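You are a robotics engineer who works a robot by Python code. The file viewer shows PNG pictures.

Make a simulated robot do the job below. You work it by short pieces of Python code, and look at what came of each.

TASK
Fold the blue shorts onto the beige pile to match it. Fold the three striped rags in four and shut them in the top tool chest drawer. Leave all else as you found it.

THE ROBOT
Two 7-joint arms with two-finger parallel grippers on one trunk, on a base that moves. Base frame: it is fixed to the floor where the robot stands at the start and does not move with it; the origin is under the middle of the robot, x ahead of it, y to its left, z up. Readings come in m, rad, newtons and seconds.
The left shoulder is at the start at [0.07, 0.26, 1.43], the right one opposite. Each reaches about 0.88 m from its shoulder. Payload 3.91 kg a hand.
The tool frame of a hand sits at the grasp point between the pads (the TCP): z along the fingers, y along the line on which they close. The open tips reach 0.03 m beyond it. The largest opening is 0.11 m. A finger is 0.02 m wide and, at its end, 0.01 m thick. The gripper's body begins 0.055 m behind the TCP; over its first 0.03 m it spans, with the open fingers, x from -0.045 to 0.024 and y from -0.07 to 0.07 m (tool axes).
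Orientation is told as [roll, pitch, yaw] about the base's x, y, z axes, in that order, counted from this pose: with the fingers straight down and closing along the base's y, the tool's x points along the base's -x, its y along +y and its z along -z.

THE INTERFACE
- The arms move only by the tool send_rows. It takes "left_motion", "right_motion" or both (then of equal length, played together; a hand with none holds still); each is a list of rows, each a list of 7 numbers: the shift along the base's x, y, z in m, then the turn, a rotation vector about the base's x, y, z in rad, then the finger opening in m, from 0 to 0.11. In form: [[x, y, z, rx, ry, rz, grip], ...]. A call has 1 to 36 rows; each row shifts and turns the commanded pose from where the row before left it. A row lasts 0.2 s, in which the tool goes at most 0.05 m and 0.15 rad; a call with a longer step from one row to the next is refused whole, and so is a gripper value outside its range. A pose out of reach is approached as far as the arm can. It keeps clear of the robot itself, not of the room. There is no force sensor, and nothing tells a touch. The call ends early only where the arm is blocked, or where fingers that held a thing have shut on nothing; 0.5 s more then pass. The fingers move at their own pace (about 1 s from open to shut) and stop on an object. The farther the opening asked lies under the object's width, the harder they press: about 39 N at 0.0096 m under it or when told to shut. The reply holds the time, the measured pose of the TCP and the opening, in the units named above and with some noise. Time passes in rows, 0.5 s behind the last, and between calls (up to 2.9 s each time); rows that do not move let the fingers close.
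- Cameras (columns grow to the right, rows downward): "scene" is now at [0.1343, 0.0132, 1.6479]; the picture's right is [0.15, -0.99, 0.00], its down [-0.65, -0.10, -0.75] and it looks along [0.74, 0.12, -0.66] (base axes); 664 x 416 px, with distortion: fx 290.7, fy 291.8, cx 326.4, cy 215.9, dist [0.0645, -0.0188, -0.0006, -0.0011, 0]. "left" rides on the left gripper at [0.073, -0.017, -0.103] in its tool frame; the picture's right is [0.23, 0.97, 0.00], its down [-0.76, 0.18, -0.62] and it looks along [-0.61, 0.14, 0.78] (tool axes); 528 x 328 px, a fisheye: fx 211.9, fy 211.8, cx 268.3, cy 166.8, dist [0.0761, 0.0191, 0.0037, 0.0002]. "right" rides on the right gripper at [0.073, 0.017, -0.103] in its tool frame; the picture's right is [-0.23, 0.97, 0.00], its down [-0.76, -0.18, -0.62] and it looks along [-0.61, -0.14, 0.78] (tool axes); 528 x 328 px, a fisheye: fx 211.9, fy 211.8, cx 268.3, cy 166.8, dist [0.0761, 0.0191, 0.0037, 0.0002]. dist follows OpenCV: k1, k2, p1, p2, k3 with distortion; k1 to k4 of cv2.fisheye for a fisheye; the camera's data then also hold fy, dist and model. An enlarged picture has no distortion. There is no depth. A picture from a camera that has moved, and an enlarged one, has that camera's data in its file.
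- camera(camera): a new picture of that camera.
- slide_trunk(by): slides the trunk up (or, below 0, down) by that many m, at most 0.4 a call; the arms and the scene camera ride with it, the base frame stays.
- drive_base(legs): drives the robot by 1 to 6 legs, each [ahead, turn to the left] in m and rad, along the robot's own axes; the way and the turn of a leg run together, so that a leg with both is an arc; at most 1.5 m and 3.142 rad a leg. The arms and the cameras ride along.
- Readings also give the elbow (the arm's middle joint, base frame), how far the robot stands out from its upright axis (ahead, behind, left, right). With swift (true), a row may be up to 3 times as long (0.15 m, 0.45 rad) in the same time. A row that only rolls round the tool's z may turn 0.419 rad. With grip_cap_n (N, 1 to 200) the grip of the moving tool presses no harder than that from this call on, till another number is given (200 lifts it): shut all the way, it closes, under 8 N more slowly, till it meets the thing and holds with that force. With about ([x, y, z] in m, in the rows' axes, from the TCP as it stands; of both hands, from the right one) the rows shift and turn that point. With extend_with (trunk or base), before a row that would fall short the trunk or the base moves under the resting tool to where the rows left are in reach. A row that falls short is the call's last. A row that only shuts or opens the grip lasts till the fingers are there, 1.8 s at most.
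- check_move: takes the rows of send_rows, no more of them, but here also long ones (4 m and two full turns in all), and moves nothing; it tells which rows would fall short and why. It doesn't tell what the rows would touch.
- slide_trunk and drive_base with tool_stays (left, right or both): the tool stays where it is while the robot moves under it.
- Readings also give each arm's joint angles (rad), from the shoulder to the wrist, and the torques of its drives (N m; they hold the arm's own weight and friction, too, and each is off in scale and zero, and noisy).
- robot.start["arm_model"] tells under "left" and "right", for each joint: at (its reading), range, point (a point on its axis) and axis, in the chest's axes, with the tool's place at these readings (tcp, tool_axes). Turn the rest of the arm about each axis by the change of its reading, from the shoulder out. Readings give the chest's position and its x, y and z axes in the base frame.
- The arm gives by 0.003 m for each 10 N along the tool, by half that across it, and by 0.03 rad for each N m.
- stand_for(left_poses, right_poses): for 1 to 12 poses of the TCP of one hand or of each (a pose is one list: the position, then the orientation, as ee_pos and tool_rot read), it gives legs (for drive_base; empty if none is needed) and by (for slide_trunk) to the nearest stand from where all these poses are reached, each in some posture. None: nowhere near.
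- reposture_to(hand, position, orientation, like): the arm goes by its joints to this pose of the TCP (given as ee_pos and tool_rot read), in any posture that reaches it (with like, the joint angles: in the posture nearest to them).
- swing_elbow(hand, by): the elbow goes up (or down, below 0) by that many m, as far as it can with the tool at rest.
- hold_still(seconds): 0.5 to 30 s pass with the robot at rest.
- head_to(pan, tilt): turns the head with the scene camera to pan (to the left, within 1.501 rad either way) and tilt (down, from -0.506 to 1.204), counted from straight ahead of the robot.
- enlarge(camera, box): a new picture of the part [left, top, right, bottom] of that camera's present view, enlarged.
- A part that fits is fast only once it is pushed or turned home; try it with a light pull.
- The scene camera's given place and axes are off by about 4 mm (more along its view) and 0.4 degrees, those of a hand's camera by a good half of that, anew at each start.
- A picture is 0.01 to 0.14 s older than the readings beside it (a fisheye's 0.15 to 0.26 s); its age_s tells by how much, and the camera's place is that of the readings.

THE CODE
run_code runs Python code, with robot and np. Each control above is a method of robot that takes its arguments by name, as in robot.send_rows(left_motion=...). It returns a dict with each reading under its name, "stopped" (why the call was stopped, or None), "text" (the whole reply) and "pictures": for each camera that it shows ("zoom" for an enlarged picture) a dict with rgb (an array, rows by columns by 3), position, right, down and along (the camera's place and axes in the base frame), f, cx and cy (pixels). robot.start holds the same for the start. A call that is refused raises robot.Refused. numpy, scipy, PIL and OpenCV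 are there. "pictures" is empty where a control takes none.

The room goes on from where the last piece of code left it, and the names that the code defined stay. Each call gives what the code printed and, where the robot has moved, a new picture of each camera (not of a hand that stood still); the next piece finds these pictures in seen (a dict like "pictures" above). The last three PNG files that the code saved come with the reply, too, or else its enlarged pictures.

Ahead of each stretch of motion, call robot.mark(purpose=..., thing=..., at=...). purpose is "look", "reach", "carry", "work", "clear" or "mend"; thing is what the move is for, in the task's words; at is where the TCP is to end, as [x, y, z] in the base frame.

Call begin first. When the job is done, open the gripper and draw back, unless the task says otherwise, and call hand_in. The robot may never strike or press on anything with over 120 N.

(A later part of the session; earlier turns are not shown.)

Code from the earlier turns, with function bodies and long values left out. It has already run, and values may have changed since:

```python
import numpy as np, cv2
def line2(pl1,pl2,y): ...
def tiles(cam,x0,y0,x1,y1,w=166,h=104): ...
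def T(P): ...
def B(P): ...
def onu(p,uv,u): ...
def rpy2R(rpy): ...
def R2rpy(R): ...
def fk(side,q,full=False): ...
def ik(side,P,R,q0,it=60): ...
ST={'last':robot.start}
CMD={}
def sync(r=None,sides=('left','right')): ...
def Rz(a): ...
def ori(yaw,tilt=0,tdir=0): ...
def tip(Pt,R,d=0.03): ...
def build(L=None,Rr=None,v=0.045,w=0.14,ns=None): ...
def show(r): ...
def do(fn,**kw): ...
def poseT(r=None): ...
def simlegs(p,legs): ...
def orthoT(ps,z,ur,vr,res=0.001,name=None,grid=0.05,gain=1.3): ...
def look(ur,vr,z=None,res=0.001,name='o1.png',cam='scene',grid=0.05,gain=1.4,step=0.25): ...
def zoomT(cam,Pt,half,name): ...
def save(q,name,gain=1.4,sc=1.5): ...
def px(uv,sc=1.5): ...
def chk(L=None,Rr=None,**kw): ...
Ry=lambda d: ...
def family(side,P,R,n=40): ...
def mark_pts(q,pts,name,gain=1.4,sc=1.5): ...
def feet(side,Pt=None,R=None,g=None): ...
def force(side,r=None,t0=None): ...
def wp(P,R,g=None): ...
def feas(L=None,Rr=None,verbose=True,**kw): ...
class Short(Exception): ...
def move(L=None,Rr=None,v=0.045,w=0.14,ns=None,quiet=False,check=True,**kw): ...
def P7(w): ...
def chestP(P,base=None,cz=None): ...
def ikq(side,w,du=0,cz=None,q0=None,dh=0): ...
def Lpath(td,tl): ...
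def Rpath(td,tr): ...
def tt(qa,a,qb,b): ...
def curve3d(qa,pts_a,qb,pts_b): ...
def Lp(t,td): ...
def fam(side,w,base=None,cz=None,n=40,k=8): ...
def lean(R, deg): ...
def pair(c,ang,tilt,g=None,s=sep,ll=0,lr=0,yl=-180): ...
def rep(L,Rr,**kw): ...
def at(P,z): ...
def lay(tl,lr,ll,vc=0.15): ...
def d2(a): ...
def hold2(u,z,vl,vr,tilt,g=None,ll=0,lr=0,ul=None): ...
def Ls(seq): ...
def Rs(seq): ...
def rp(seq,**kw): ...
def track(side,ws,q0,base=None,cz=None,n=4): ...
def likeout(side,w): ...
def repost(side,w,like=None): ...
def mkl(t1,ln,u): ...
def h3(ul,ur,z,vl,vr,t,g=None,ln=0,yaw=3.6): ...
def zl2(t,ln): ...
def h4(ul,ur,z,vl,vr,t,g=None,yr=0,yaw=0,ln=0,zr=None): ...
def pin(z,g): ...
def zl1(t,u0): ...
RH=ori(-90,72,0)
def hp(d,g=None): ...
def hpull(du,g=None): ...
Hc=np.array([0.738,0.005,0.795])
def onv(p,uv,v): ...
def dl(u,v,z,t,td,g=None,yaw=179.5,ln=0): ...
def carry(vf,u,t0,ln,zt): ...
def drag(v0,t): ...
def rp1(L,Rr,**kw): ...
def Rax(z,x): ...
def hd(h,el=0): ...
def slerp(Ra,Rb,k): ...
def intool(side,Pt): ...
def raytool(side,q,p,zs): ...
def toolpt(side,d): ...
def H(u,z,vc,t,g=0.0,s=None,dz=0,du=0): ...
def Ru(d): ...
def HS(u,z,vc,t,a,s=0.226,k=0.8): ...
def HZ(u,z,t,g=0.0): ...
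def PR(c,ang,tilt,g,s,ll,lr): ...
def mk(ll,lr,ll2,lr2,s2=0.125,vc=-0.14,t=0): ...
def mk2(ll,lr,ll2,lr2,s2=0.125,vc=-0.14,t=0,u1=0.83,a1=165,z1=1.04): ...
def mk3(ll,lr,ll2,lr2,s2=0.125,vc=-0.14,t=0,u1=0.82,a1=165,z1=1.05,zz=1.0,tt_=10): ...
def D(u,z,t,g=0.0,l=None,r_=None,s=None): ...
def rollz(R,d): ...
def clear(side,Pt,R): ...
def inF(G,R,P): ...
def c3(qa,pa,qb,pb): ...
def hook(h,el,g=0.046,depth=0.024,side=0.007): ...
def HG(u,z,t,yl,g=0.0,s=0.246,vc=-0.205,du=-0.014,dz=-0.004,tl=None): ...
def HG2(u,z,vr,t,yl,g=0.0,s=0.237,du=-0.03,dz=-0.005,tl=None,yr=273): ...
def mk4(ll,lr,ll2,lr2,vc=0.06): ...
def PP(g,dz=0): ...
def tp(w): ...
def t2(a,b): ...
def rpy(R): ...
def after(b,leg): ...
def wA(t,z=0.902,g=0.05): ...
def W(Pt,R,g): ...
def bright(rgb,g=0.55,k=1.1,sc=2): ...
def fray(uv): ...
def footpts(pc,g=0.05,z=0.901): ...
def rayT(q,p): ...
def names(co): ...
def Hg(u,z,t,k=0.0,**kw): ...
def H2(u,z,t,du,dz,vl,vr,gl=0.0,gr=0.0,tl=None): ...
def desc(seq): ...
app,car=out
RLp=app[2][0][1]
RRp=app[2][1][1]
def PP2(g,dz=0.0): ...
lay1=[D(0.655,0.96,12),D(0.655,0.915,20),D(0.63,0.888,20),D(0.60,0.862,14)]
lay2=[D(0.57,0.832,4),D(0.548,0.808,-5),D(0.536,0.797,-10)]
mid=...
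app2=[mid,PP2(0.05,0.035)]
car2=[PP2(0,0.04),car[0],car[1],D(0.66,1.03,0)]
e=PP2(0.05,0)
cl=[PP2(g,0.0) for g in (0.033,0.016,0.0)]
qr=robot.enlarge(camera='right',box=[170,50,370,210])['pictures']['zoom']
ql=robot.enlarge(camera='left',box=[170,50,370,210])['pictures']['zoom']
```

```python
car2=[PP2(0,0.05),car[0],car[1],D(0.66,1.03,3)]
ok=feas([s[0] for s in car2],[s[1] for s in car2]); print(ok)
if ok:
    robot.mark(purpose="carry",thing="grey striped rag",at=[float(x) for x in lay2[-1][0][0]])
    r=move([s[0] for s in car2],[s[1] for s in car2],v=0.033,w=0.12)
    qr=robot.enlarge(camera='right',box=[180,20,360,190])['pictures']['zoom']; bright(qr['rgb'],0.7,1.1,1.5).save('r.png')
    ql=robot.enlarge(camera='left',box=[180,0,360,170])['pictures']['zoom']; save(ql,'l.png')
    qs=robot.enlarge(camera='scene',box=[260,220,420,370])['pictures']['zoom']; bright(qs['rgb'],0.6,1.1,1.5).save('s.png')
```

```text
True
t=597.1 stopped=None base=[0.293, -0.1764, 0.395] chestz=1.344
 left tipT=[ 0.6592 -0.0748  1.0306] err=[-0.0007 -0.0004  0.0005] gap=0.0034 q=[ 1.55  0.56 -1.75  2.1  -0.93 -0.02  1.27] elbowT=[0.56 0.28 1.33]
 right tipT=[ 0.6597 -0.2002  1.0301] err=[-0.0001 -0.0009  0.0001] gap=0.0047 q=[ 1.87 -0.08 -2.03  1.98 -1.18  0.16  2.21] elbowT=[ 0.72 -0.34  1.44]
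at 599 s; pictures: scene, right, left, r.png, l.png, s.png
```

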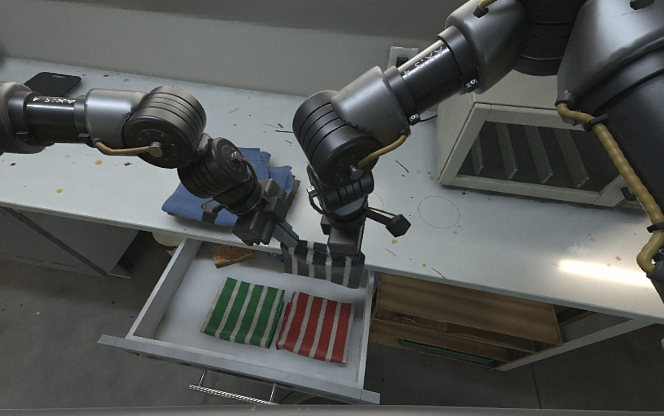

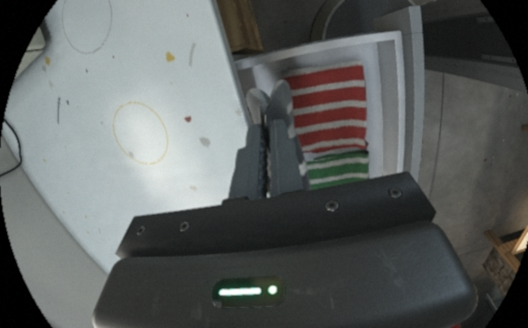

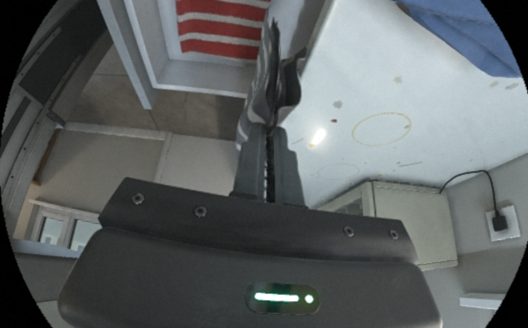

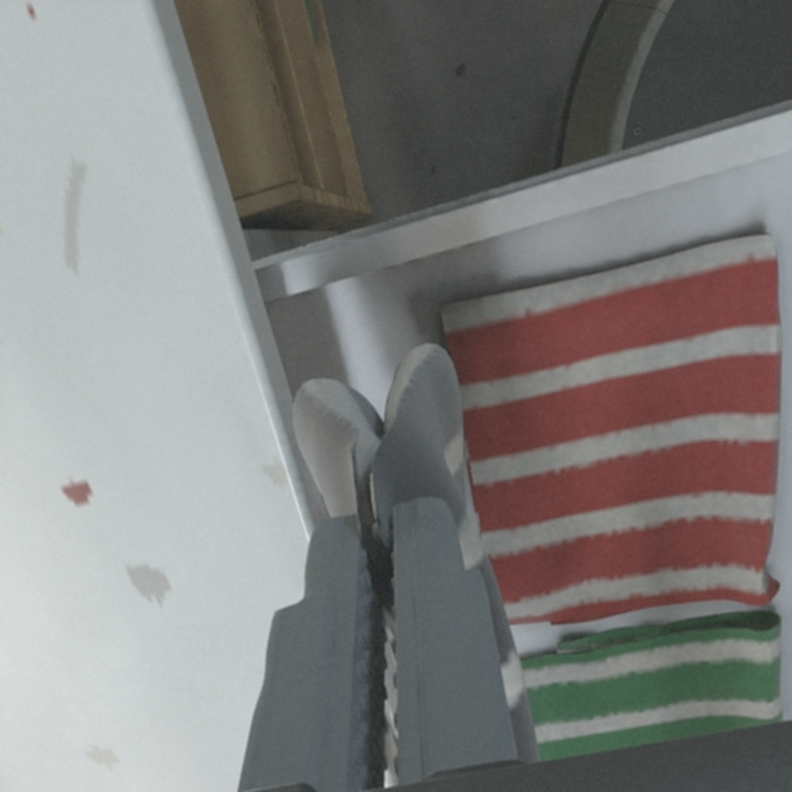

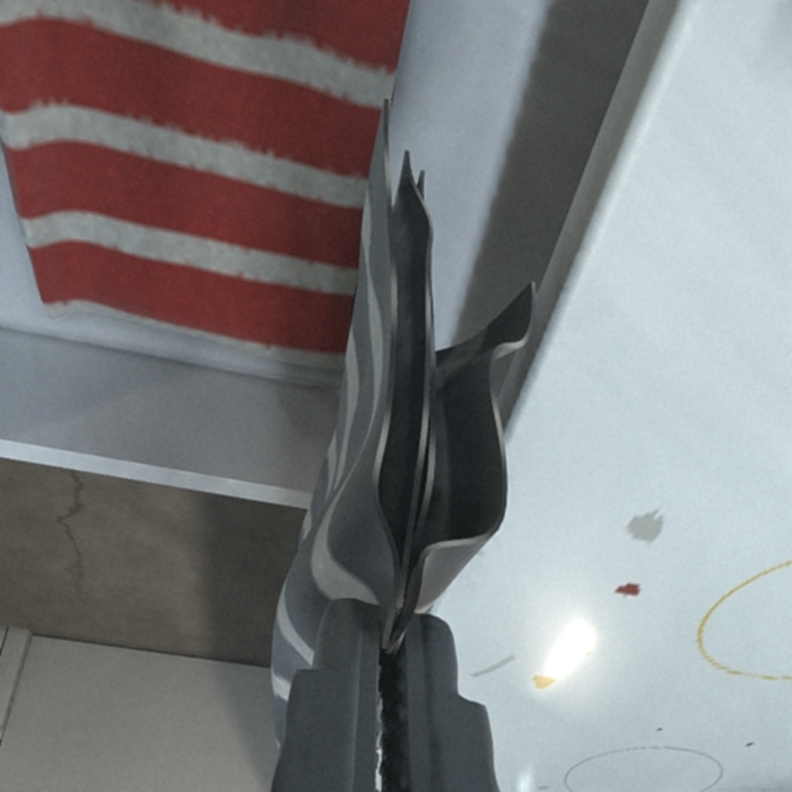

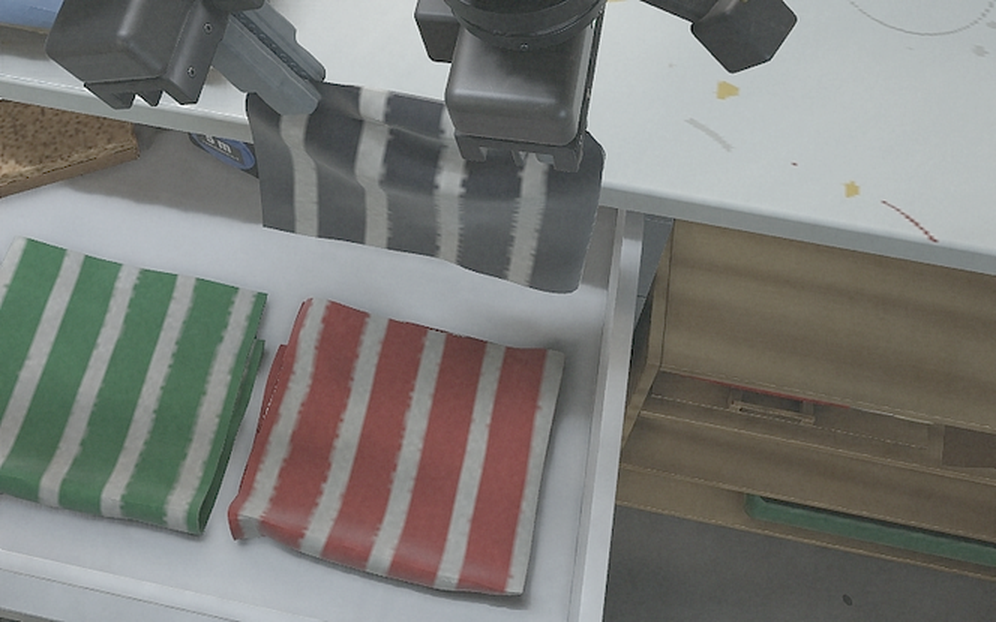

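```python
print('near L',tt(qs,(263,226),ql,(387,100)))
print('near R',tt(qs,(572,291),qr,(432,345)))
print('red far R',tt(qs,(563,351),qr,(443,307)))
print('red near R',tt(qs,(521,594),qr,(772,236)))
print('red near L',tt(qs,(234,537),qr,(778,597)))
for nm,p in {'inner1':(407,151),'inner2':(424,171),'ear':(533,283)}.items():
    a,d=rayT(ql,p); print(nm,np.round(a+d*(-0.052-a[1])/d[1],3))
a,d=rayT(qr,(322,379)); print('far R',np.round(a+d*(-0.228-a[1])/d[1],3))
```

```text
[ 0.6455 -0.0461  0.9   ] miss 0.0040
near L [ 0.6455 -0.0461  0.9   ]
[ 0.653  -0.2199  0.8738] miss 0.0049
near R [ 0.653  -0.2199  0.8738]
[ 0.6511 -0.2235  0.7791] miss 0.0029
red far R [ 0.6511 -0.2235  0.7791]
[ 0.5089 -0.2203  0.7778] miss 0.0041
red near R [ 0.5089 -0.2203  0.7778]
[ 0.5054 -0.0523  0.7822] miss 0.0073
red near L [ 0.5054 -0.0523  0.7822]
inner1 [ 0.654 -0.052  0.909]
inner2 [ 0.658 -0.052  0.915]
ear [ 0.684 -0.052  0.945]
far R [ 0.673 -0.228  0.987]
at 599 s; pictures: none, as the robot has not moved
```

```python
vc=-0.138
lay1=[D(0.664,0.955,12),D(0.659,0.92,20),D(0.629,0.896,20),D(0.598,0.868,15)]
lay2=[D(0.568,0.838,5),D(0.542,0.81,-4),D(0.526,0.797,-10)]
print(rp(lay1+lay2))
r=move([s[0] for s in lay1],[s[1] for s in lay1],v=0.024,w=0.12)
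qr=robot.enlarge(camera='right',box=[170,20,350,190])['pictures']['zoom']; bright(qr['rgb'],0.6,1.15,1.5).save('r.png')
ql=robot.enlarge(camera='left',box=[180,0,360,170])['pictures']['zoom']; bright(ql['rgb'],0.7,1.1,1.5).save('l.png')
qs=robot.enlarge(camera='scene',box=[250,260,400,375])['pictures']['zoom']; bright(qs['rgb'],0.6,1.1,1.5).save('s.png')
```

```text
every row is in reach
t=603.0 stopped=None base=[0.293, -0.1764, 0.395] chestz=1.345
 left tipT=[ 0.597  -0.0758  0.868 ] err=[-0.0011 -0.0005  0.    ] gap=0.0034 q=[ 1.09  0.64 -1.88  2.1  -0.56 -0.57  0.75] elbowT=[0.5  0.3  1.19]
 right tipT=[ 0.5976 -0.2008  0.8686] err=[-0.0003 -0.0004  0.0006] gap=0.0047 q=[ 1.45 -0.34 -2.28  1.89 -1.29 -0.34  2.51] elbowT=[ 0.68 -0.25  1.28]
at 603 s; pictures: scene, right, left, r.png, l.png, s.png
```

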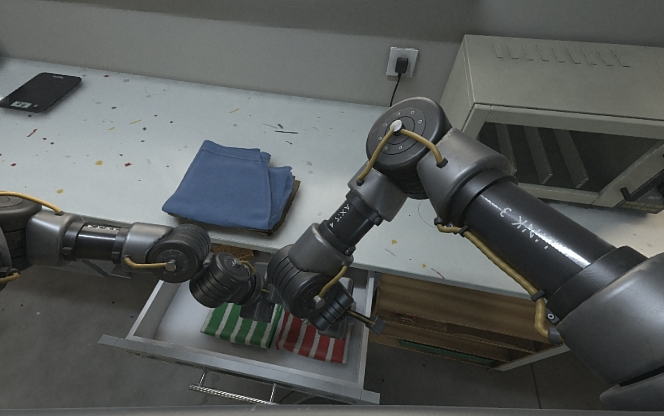

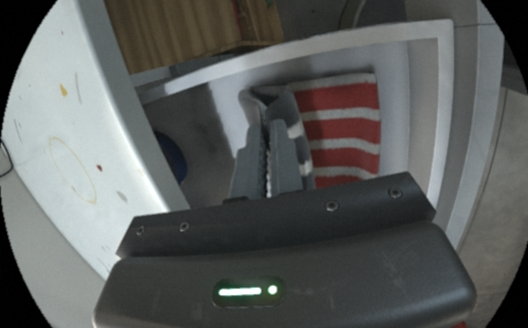

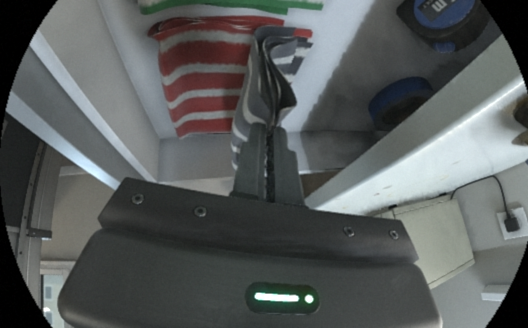

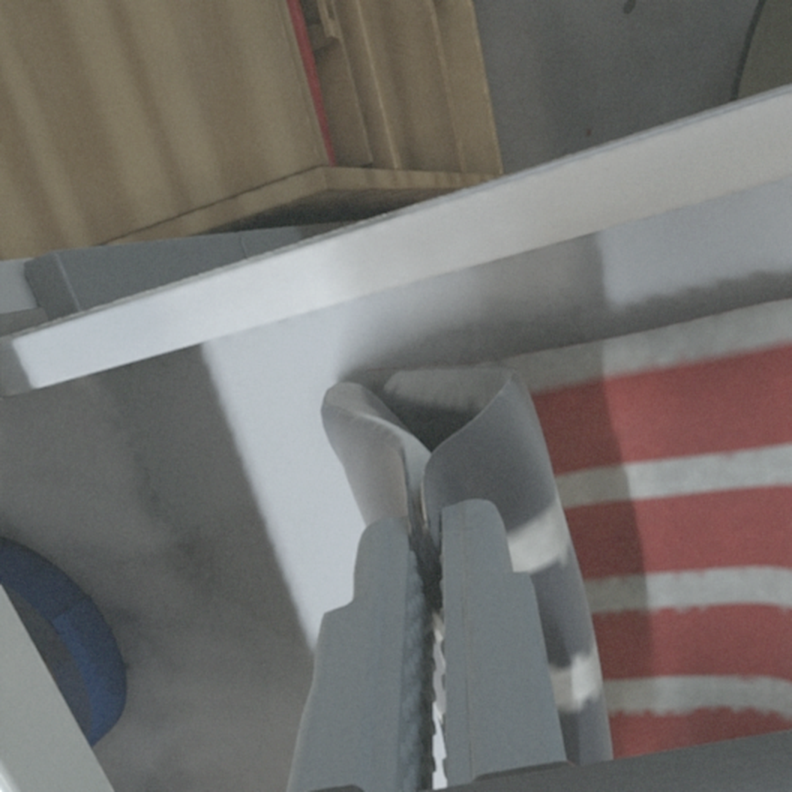

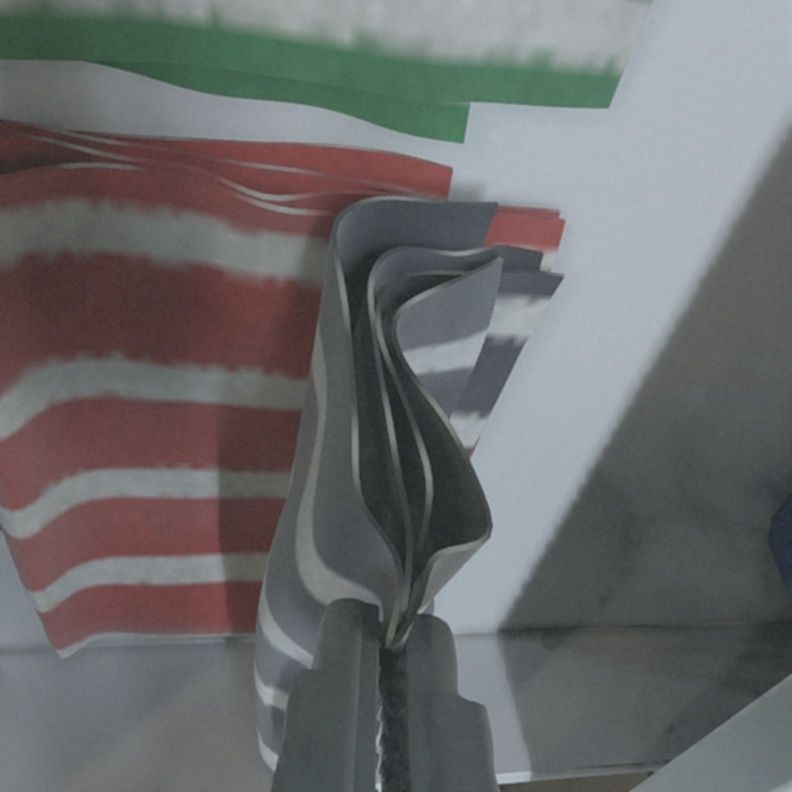

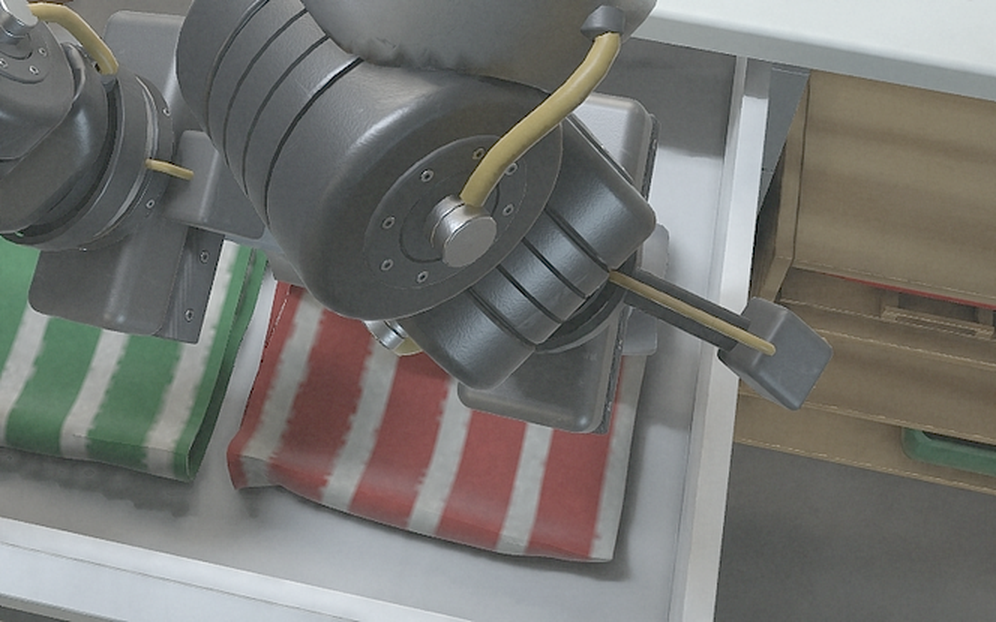

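```python
lay2=[D(0.568,0.838,5),D(0.544,0.81,-4),D(0.529,0.797,-10)]
r=move([s[0] for s in lay2],[s[1] for s in lay2],v=0.022,w=0.12)
qr=robot.enlarge(camera='right',box=[110,10,350,200])['pictures']['zoom']; bright(qr['rgb'],0.6,1.15,1.5).save('r.png')
ql=robot.enlarge(camera='left',box=[200,20,440,200])['pictures']['zoom']; bright(ql['rgb'],0.7,1.1,1.5).save('l.png')
qs=robot.enlarge(camera='scene',box=[250,270,400,385])['pictures']['zoom']; bright(qs['rgb'],0.6,1.1,1.5).save('s.png')
```

```text
t=604.7 stopped=None base=[0.293, -0.1764, 0.395] chestz=1.344
 left tipT=[ 0.5287 -0.0763  0.7973] err=[-0.     -0.0009  0.0003] gap=0.0034 q=[ 1.04  0.53 -1.96  1.85 -0.7  -0.19  0.95] elbowT=[0.52 0.26 1.16]
 right tipT=[ 0.529  -0.2014  0.7966] err=[ 0.0001 -0.0009 -0.0004] gap=0.0047 q=[ 1.2  -0.15 -2.16  1.66 -1.16 -0.18  2.03] elbowT=[ 0.69 -0.32  1.2 ]
at 605 s; pictures: scene, right, left, r.png, l.png, s.png
```

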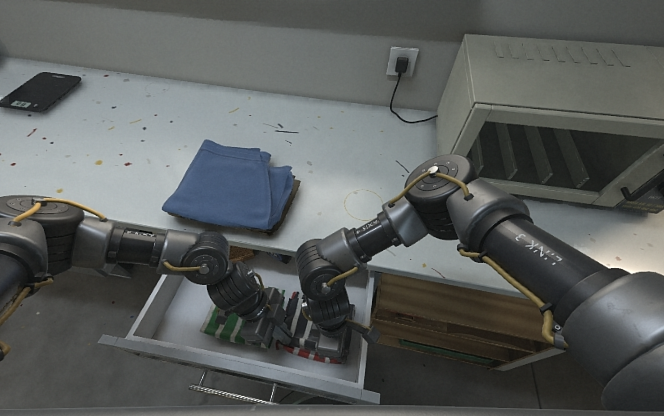

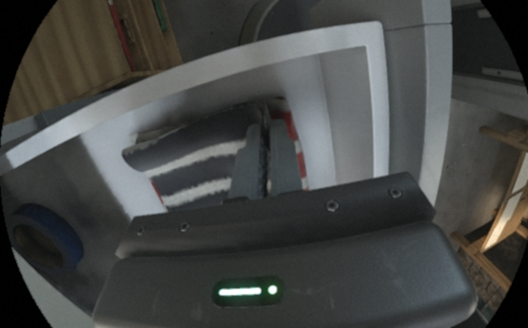

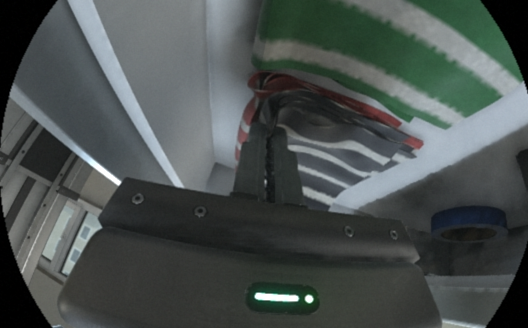

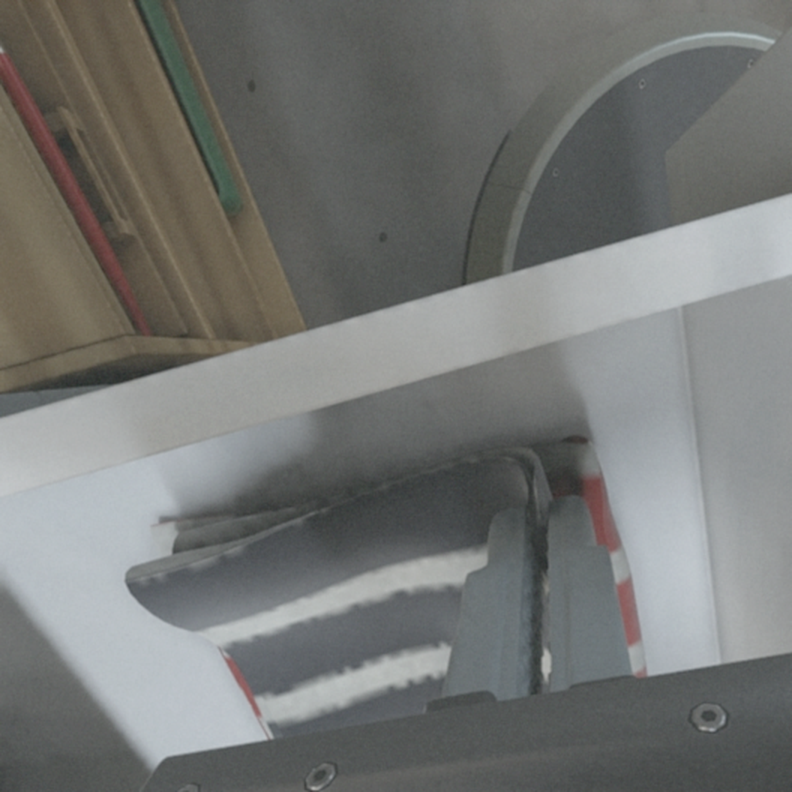

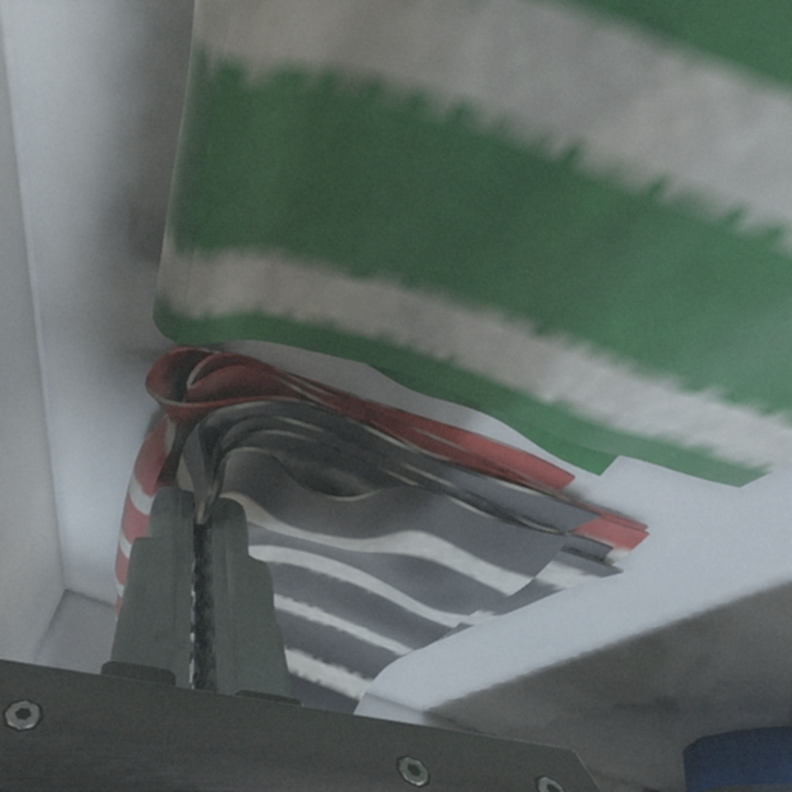

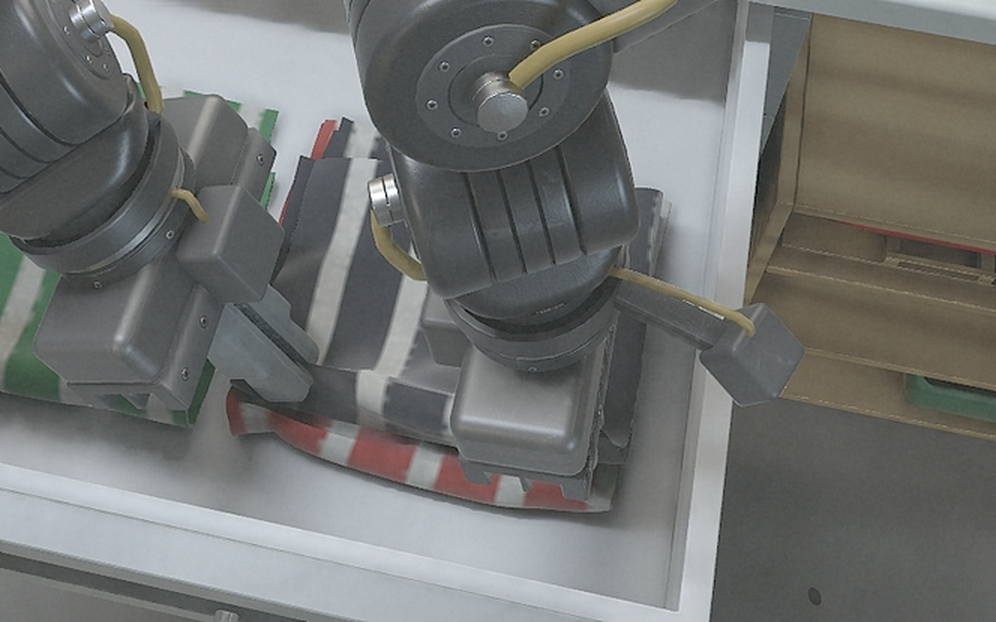

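```python
rel=[D(0.528,0.798,-10,g=.018),D(0.517,0.802,-13,g=.02),D(0.515,0.83,-12,g=.02),D(0.522,0.90,-5,g=.02)]
print(Hc); desc([(hp(0,0.045),hp(0.05,0.045)),(hpull(0.34,0.045),hpull(0,0.045))])
for t in (72,55,40):
    R_=ori(-90,t,0); zt=np.array([np.sin(np.radians(t)),0,-np.cos(np.radians(t))])
    w_=W(np.array([0.398,0.005,0.795])+zt*0.018,R_,0.045)
    print(t); print(np.round(fam('left',w_,n=20,k=4),2))
print(np.round(fam('left',hpull(0,0.045),n=20,k=4),2))
```

```text
[0.738 0.005 0.795]
[0.755 0.005 0.789] z[ 0.95  0.   -0.31] x[ 0.  1. -0.] g0.045 | [0.708 0.005 0.805] z[ 0.95  0.   -0.31] x[ 0.  1. -0.] g0.045 | 
[0.415 0.005 0.789] z[ 0.95  0.   -0.31] x[ 0.  1. -0.] g0.045 | [0.755 0.005 0.789] z[ 0.95  0.   -0.31] x[ 0.  1. -0.] g0.045 | 
72
[[-0.48  0.54 -1.25  1.66  1.14  0.2  -1.2  -0.08  0.43 -0.31]
 [-0.51  0.54 -1.19  1.67  1.1   0.21 -1.21 -0.08  0.43 -0.3 ]
 [-0.7   0.43 -0.8   1.71  0.74  0.33 -1.35 -0.14  0.4  -0.28]
 [-0.89 -0.16  0.22  1.73 -0.5   0.37 -1.84 -0.2   0.21 -0.26]]
55
[[-0.42  0.63 -1.34  1.92  1.13 -0.22 -1.34 -0.05  0.46 -0.3 ]
 [-0.45  0.63 -1.28  1.92  1.08 -0.21 -1.35 -0.06  0.46 -0.3 ]
 [-0.71  0.5  -0.82  1.95  0.71 -0.13 -1.45 -0.14  0.42 -0.27]
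 [-0.95 -0.1   0.07  1.97 -0.27 -0.08 -1.75 -0.22  0.22 -0.24]]
40
[[ 0.63  0.39 -2.32  2.08 -1.21 -1.99  1.7   0.26  0.38 -0.3 ]
 [-0.4   0.65 -1.28  2.09  1.08 -0.59 -1.46 -0.05  0.46 -0.3 ]
 [-0.7   0.48 -0.77  2.11  0.67 -0.54 -1.55 -0.14  0.42 -0.28]
 [-0.91 -0.28  0.21  2.11 -0.4  -0.52 -1.8  -0.2   0.16 -0.25]]
[[-0.14 -0.06 -0.2   1.44  0.02 -0.06 -1.65  0.05  0.23 -0.38]
 [-0.01  0.2  -0.71  1.42  0.43 -0.12 -1.3   0.09  0.32 -0.37]
 [ 0.22  0.36 -1.24  1.37  0.78 -0.27 -0.98  0.16  0.36 -0.35]
 [ 0.48  0.38 -1.78  1.31  1.05 -0.51 -0.7   0.23  0.37 -0.32]]
at 605 s; pictures: none, as the robot has not moved
```

```python
Rr1=rel[-1][1][1]
nx=[(W([0.47,-0.02,0.98],ori(-90,15,-30),0.04),W([0.55,-0.30,1.0],ori(95,5,0),0.03)),
    (W([0.385,0.015,0.95],ori(-90,35,0),0.045),W([0.58,-0.42,1.06],ori(100,12,0),0.04))]
lh=[W([0.345,0.008,0.87],ori(-90,55,0),0.045),hpull(0.34+0.0,0.045)]
zt=np.array([np.sin(np.radians(72)),0,-np.cos(np.radians(72))])
pre=W(np.array([0.415,0.005,0.789])-zt*0.05,RH,0.045)
lh=[lh[0],pre,lh[1]]
print(rp(rel+nx))
print(feas([s[0] for s in nx]+lh+[hpull(0.17,0.045),hpull(0,0.045)],None))
print(np.round(track('left',[s[0] for s in rel+nx]+lh+[hpull(0.17),hpull(0)],ST['last']['left_joint angles']),2))
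```

```text
left hand would fall short: row 8, 9, 10, 11, 12, 13 (row 8: joint 4 at its end; short by 0.026 m and 0.105 rad; the last pose is in reach with the trunk moved by -0.5 m)
right hand would fall short: row 9, 10, 11, 12, 13 (row 9: joint 4 at its end; short by 0.023 m and 0.035 rad; the last pose is in reach with the trunk moved by -0.3 m)
24 rows; left hand would fall short: row 4, 5, 6, 7, 8, 15, 16, 17, 18, 19, 20, 21, 22, 23, 24 (row 4: joint 3, 4 at its end (1 is at the shoulder); short by 0.019 m and 0.052 rad; another posture of the arm reaches the last pose; with extend_with the robot looks for a place from which the rows are in reach)
False
[[ 0.96  0.56 -1.8   1.84 -0.81 -0.22  0.9   0.34  0.44 -0.2   0.  ]
 [ 0.86  0.57 -1.64  1.84 -0.96 -0.22  0.9   0.32  0.44 -0.22  0.  ]
 [ 0.91  0.59 -1.64  1.95 -0.99 -0.24  0.98  0.33  0.45 -0.21  0.  ]
 [ 1.05  0.64 -1.66  2.2  -1.01 -0.33  1.16  0.35  0.46 -0.16  0.  ]
 [ 1.73 -0.23 -2.54  2.49 -1.12 -1.07  2.64  0.43  0.16  0.03 15.42]
 [ 0.39  0.79 -1.8   2.49 -0.87 -1.99  0.77  0.17  0.51 -0.27 31.45]
 [ 0.12  0.64 -2.01  2.34 -1.37 -1.99  1.45  0.1   0.46 -0.32 20.44]
 [ 0.4   0.22 -2.55  1.82 -0.81 -1.99  1.77  0.19  0.33 -0.35 22.14]
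 [ 0.51  0.19 -2.55  1.75 -0.85 -1.99  1.82  0.23  0.31 -0.34 16.63]
 [ 0.83  0.11 -2.55  1.64 -1.07 -1.99  2.    0.33  0.28 -0.27 10.79]
 [ 1.17 -0.24 -2.55  1.46 -0.86 -1.53  2.22  0.39  0.15 -0.16 19.  ]]
at 605 s; pictures: scene
```

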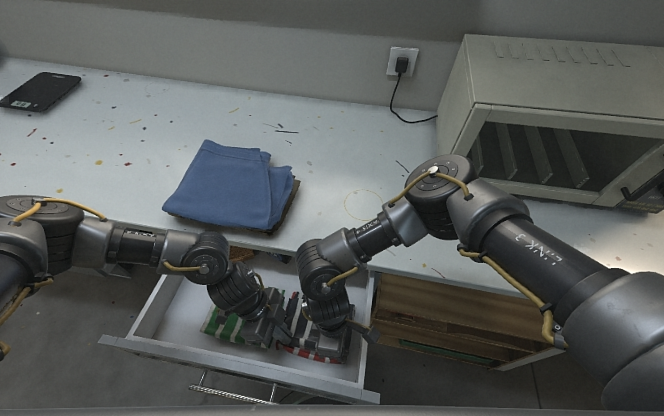

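```python
nx=[(W([0.575,0.01,0.97],ori(-80,14,0),0.04),W([0.62,-0.34,1.0],ori(100,8,0),0.03))]
print(rp(rel+nx))
b0=np.array(ST['last']['robot x, y, heading'])
qL=track('left',[s[0] for s in rel+nx],ST['last']['left_joint angles'])[-1][:7]
for back in (0.2,0.26,0.32):
    b=after(b0,[-back,0.0])
    P_,R_,_=nx[0][0]; sh=np.r_[b[:2]-b0[:2],0]
    lh=[(P_+sh,R_,0.045),W([0.34,0.005,0.87],ori(-90,50,0),0.045),pre,hpull(0.34),hpull(0.17),hpull(0)]
    print(back,np.round(T(np.r_[b[:2],0]),3),np.round(tp(lh[0]),3)); print(np.round(track('left',lh,qL,base=b),2))
```

```text
right hand would fall short: row 10 (row 10: joint 3, 4 at its end; short by 0.008 m and 0.017 rad; the last pose is in reach with the trunk moved by 0.05 m)
0.2 [ 0.059 -0.269  0.   ] [ 0.379 -0.031  0.97 ]
[[ 1.67  0.27 -2.18  2.47 -1.19 -0.61  2.09  0.44  0.33  0.02  0.  ]
 [ 0.92  0.52 -2.22  2.28 -1.26 -1.93  1.64  0.33  0.43 -0.22 30.1 ]
 [ 0.84  0.21 -2.55  1.74 -1.07 -1.99  2.01  0.33  0.32 -0.27  5.23]
 [ 0.86  0.15 -2.55  1.58 -1.26 -1.99  2.21  0.34  0.3  -0.27  4.42]
 [ 1.3  -0.26 -2.55  1.54 -0.69 -1.47  2.26  0.41  0.15 -0.12 28.4 ]
 [ 0.75  0.03 -1.86  0.35  0.56 -0.22  0.02  0.32  0.24 -0.28 35.69]]
0.26 [ 0.    -0.281  0.   ] [ 0.32  -0.043  0.97 ]
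[[ 1.67  0.27 -2.18  2.47 -1.19 -0.61  2.09  0.44  0.33  0.02  0.  ]
 [ 1.14  0.38 -2.39  2.2  -1.32 -1.76  1.91  0.39  0.38 -0.17  8.  ]
 [ 0.91  0.18 -2.55  1.63 -1.28 -1.99  2.22  0.35  0.31 -0.25  2.28]
 [ 0.91  0.07 -2.55  1.41 -1.45 -1.96  2.54  0.35  0.27 -0.25  4.24]
 [ 1.49 -0.29 -2.55  1.62 -0.14 -1.36  1.95  0.42  0.14 -0.05 41.05]
 [ 0.88 -0.12 -2.55  0.12  0.15 -0.47  1.3   0.34  0.2  -0.26  8.72]]
0.32 [-0.059 -0.294  0.   ] [ 0.262 -0.055  0.97 ]
[[ 1.67  0.27 -2.18  2.47 -1.19 -0.61  2.09  0.44  0.33  0.02  0.  ]
 [ 1.32  0.06 -2.55  2.08 -1.45 -1.59  2.58  0.43  0.26 -0.12 15.95]
 [ 0.96  0.1  -2.55  1.47 -1.45 -1.96  2.55  0.37  0.28 -0.24  5.86]
 [ 1.1  -0.15 -2.55  1.45 -1.26 -1.63  2.66  0.39  0.19 -0.19 18.84]
 [ 0.98  0.16 -2.55  0.83  0.65 -0.78  0.51  0.37  0.3  -0.23 47.92]
 [ 0.91 -0.13 -2.55  0.05  0.1  -0.38  1.41  0.35  0.19 -0.25 13.54]]
at 605 s; pictures: scene
```

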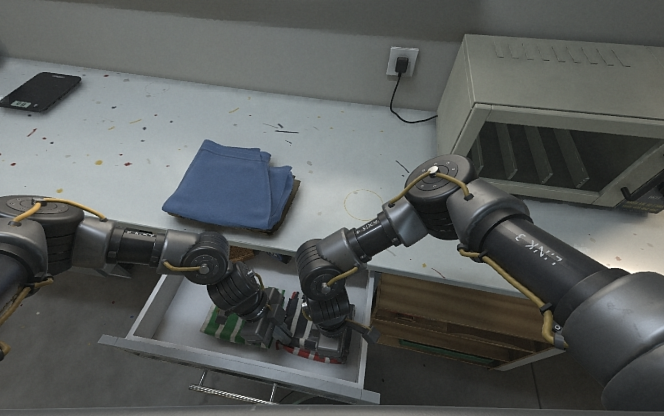

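```python
for back in (0.12,0.18):
    b=after(b0,[-back,0.0]); print(back)
    f0=fam('left',pre,base=b,n=20,k=4); print(np.round(f0,2))
    for q_ in f0[[0,-1]]:
        print(np.round(np.array(track('left',[hpull(0.34),hpull(0.17),hpull(0)],q_[:7],base=b))[-1],2))
nx=[(W([0.62,0.02,0.97],ori(-80,14,0),0.04),W([0.68,-0.33,1.0],ori(100,8,0),0.03))]
print(rp(rel+nx))
```

```text
0.12
[[-0.31  0.62 -1.31  1.76  1.13  0.02 -1.2  -0.02  0.45 -0.31]
 [-0.35  0.6  -1.23  1.77  1.07  0.04 -1.22 -0.03  0.45 -0.31]
 [-0.6   0.47 -0.75  1.81  0.66  0.15 -1.35 -0.11  0.41 -0.3 ]
 [-0.78 -0.12  0.17  1.82 -0.41  0.19 -1.75 -0.17  0.22 -0.29]]
[ 0.37  0.2  -0.98  1.02  0.48 -0.13 -0.94  0.22  0.31 -0.34  0.  ]
[ 0.24  0.05 -0.47  1.05  0.19 -0.03 -1.36  0.19  0.26 -0.36  0.  ]
0.18
[[-0.14  0.63 -1.36  1.74  1.11 -0.1  -1.14  0.03  0.46 -0.32]
 [-0.21  0.61 -1.25  1.75  1.03 -0.07 -1.17  0.01  0.45 -0.32]
 [-0.62 -0.2   0.3   1.8  -0.54  0.06 -1.78 -0.12  0.19 -0.32]
 [-0.65 -0.09  0.14  1.81 -0.36  0.08 -1.71 -0.13  0.23 -0.32]]
[ 0.54  0.09 -1.03  0.68  0.42 -0.02 -0.8   0.28  0.27 -0.32  0.  ]
[ 0.44 -0.01 -0.47  0.73  0.16  0.09 -1.31  0.25  0.24 -0.33  0.  ]
every row is in reach
at 605 s; pictures: scene
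```

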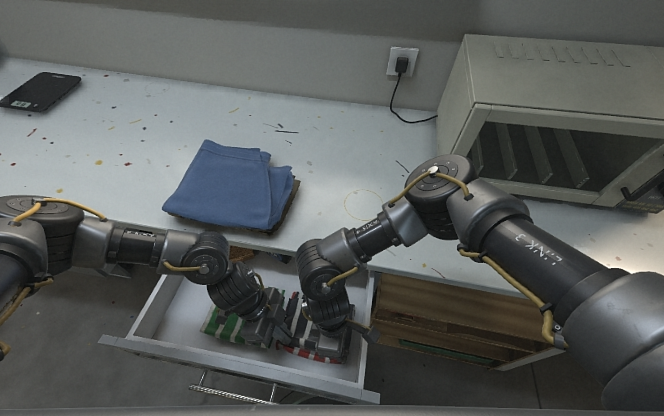

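```python
robot.mark(purpose="clear",thing="grey striped rag",at=[float(x) for x in nx[0][0][0]])
r=move([s[0] for s in rel[:3]],[s[1] for s in rel[:3]],v=0.02,w=0.1,quiet=True)
r=move([s[0] for s in rel[3:]+nx],[s[1] for s in rel[3:]+nx],v=0.04,w=0.13)
qs=robot.enlarge(camera='scene',box=[180,235,400,385])['pictures']['zoom']; bright(qs['rgb'],0.65,1.1,2).save('s.png')
qr=robot.enlarge(camera='right',box=[250,60,450,230])['pictures']['zoom']; bright(qr['rgb'],0.6,1.15,1.5).save('r.png')
ql=robot.enlarge(camera='left',box=[120,40,360,230])['pictures']['zoom']; bright(ql['rgb'],0.7,1.1,1.5).save('l.png')
```

```text
t=609.5 stopped=None base=[0.293, -0.1764, 0.395] chestz=1.349
 left tipT=[0.6196 0.0179 0.9701] err=[ 0.0001 -0.0022  0.0001] gap=0.0403 q=[ 1.6   0.4  -2.04  2.31 -1.23 -0.52  1.84] elbowT=[0.6  0.23 1.35]
 right tipT=[ 0.6803 -0.3311  0.9997] err=[ 0.0005 -0.001  -0.0003] gap=0.0298 q=[ 1.77  0.36 -2.12  2.34 -1.17 -0.31  1.93] elbowT=[ 0.75 -0.5   1.4 ]
at 610 s; pictures: scene, right, left, s.png, r.png, l.png
```

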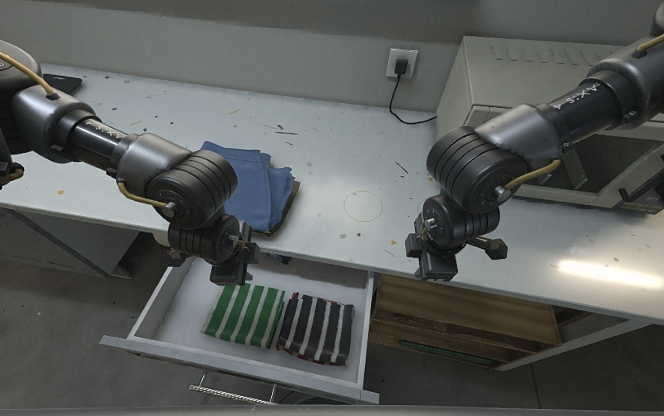

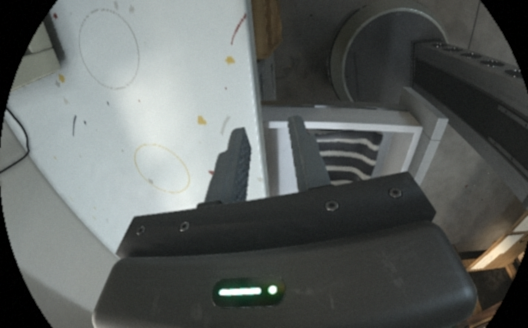

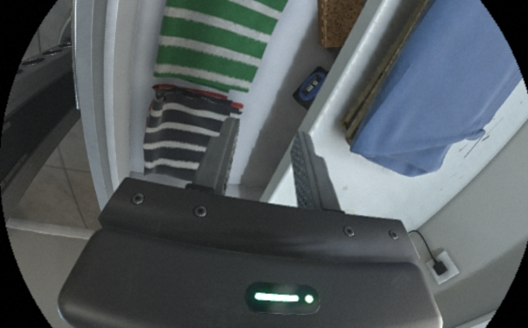

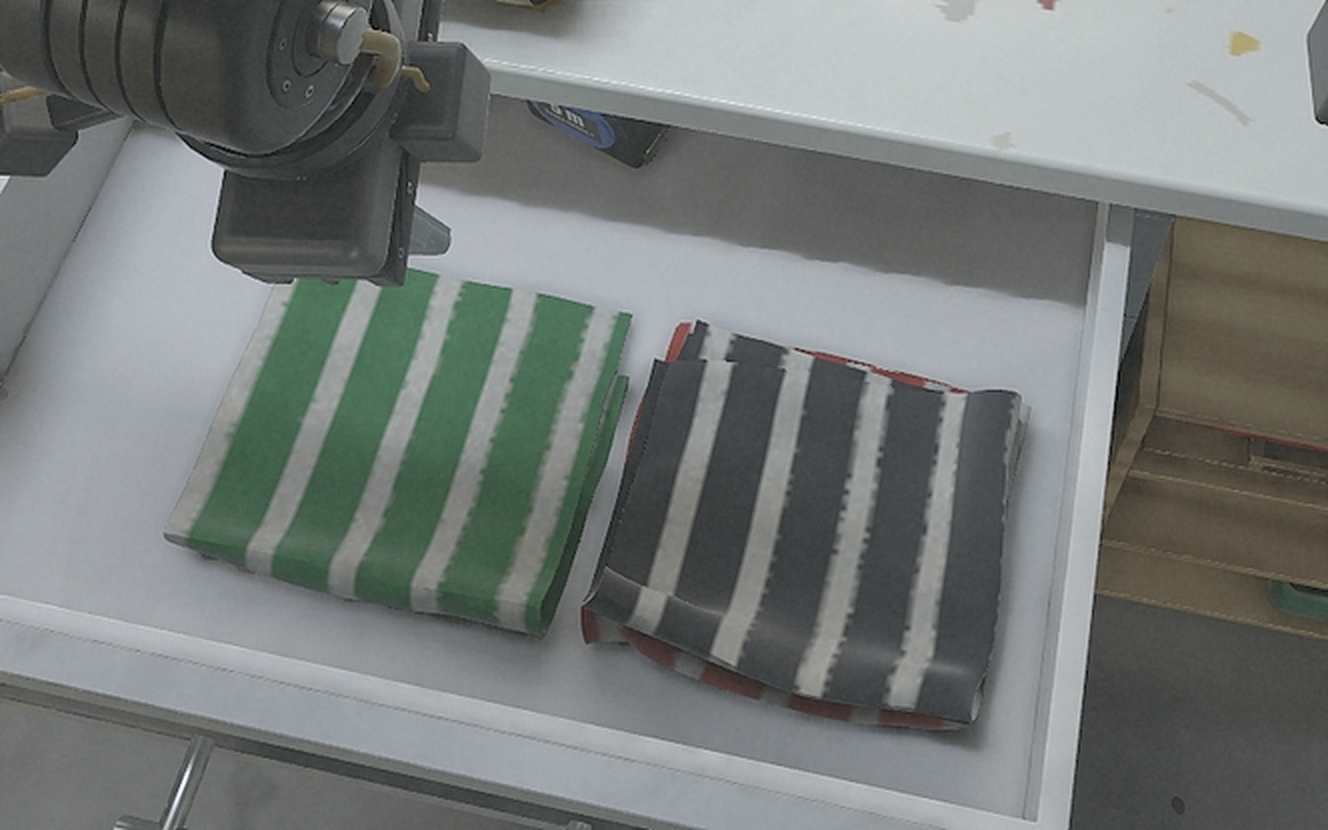

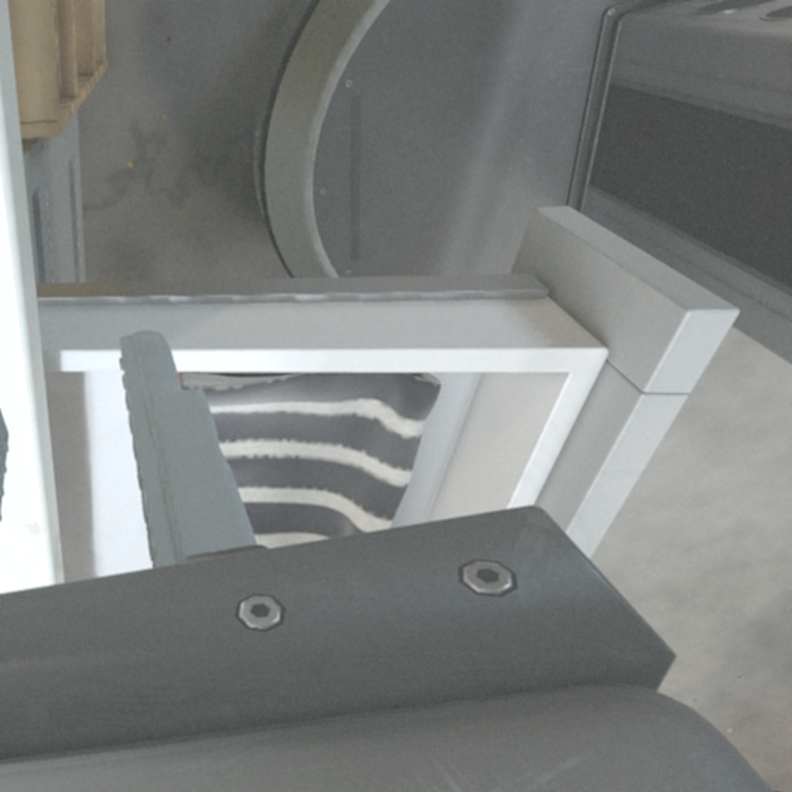

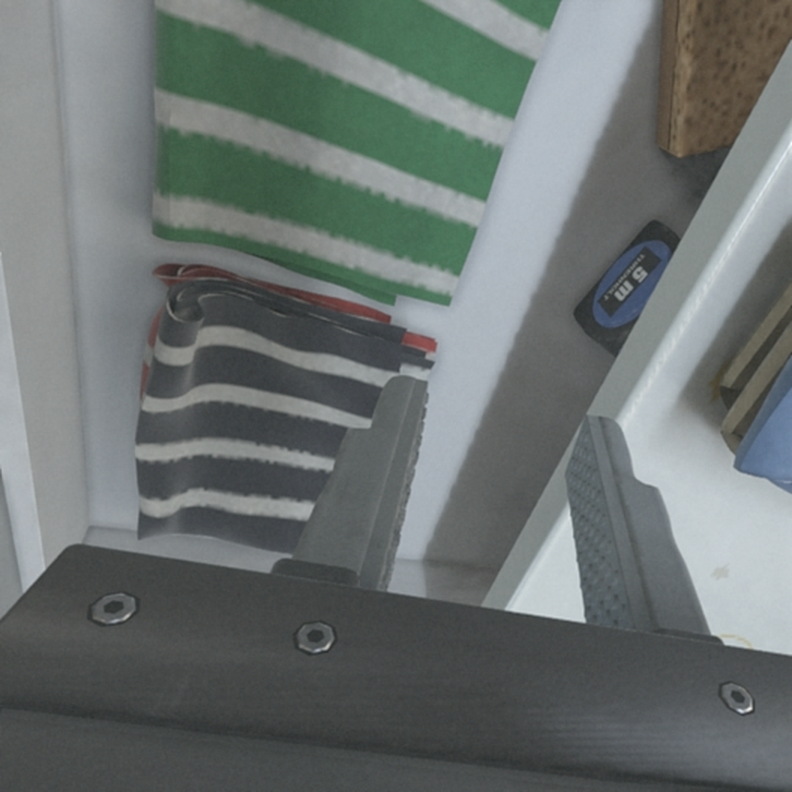

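```python
print('ridge L',tt(qs,(607*.75,567*.75),ql,(180,318)))
print('ridge R',tt(qs,(980*.75,682*.75),qr,(436,378)))
qh=robot.enlarge(camera='scene',box=[170,355,300,412])['pictures']['zoom']; bright(qh['rgb'],0.65,1.1,1.5).save('h.png')
look((0.36,0.74),(-0.30,0.30),z=0.795,res=0.0007,name='o1.png')
ql=robot.enlarge(camera='left',box=[150,70,260,180])['pictures']['zoom']; bright(ql['rgb'],0.6,1.15,1.5).save('l.png')
```

```text
[ 0.5253 -0.0593  0.8101] miss 0.0049
ridge L [ 0.5253 -0.0593  0.8101]
[ 0.5142 -0.2266  0.8043] miss 0.0076
ridge R [ 0.5142 -0.2266  0.8043]
at 610 s; pictures: h.png, o1.png, l.png
```

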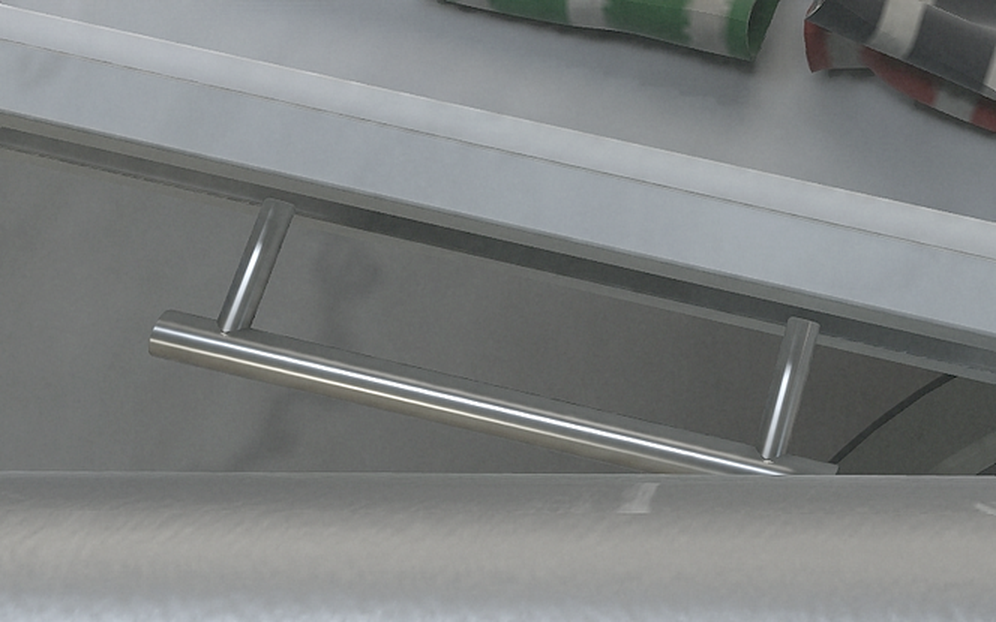

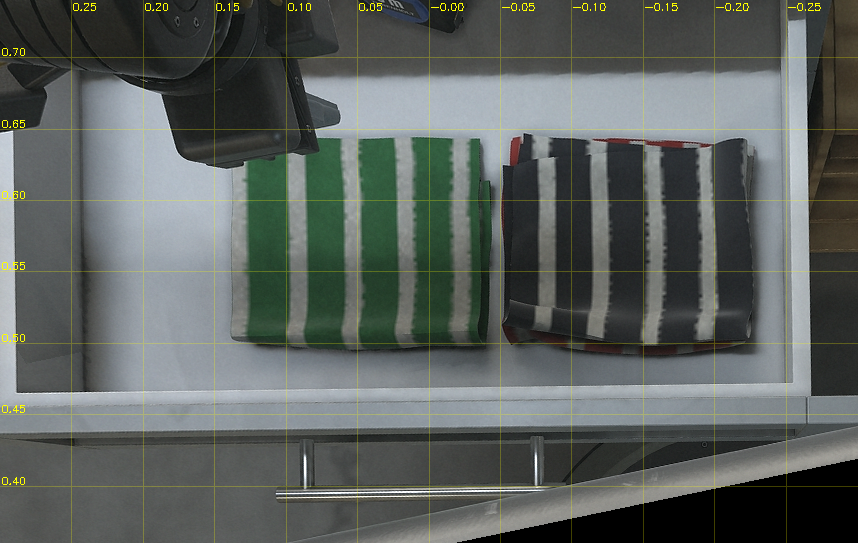

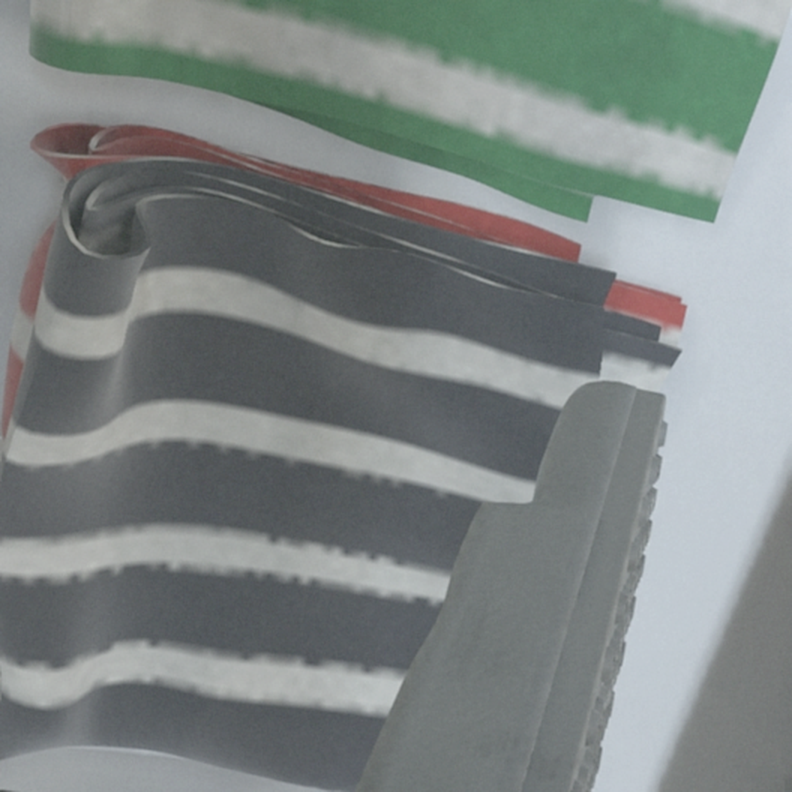

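```python
qR=robot.enlarge(camera='right',box=[380,60,528,300])['pictures']['zoom']
qL=robot.enlarge(camera='left',box=[0,60,150,300])['pictures']['zoom']
b=after(np.array(ST['last']['robot x, y, heading']),[-0.18,0.0])
ring=[np.array([b[0]+0.3*np.cos(a_),b[1]+0.3*np.sin(a_),0.0]) for a_ in np.radians(np.arange(0,360,10))]
mark_pts(qR,ring,'r.png',gain=1.8); mark_pts(qL,ring,'l.png',gain=1.8)
```

```text
at 610 s; pictures: r.png, l.png
```

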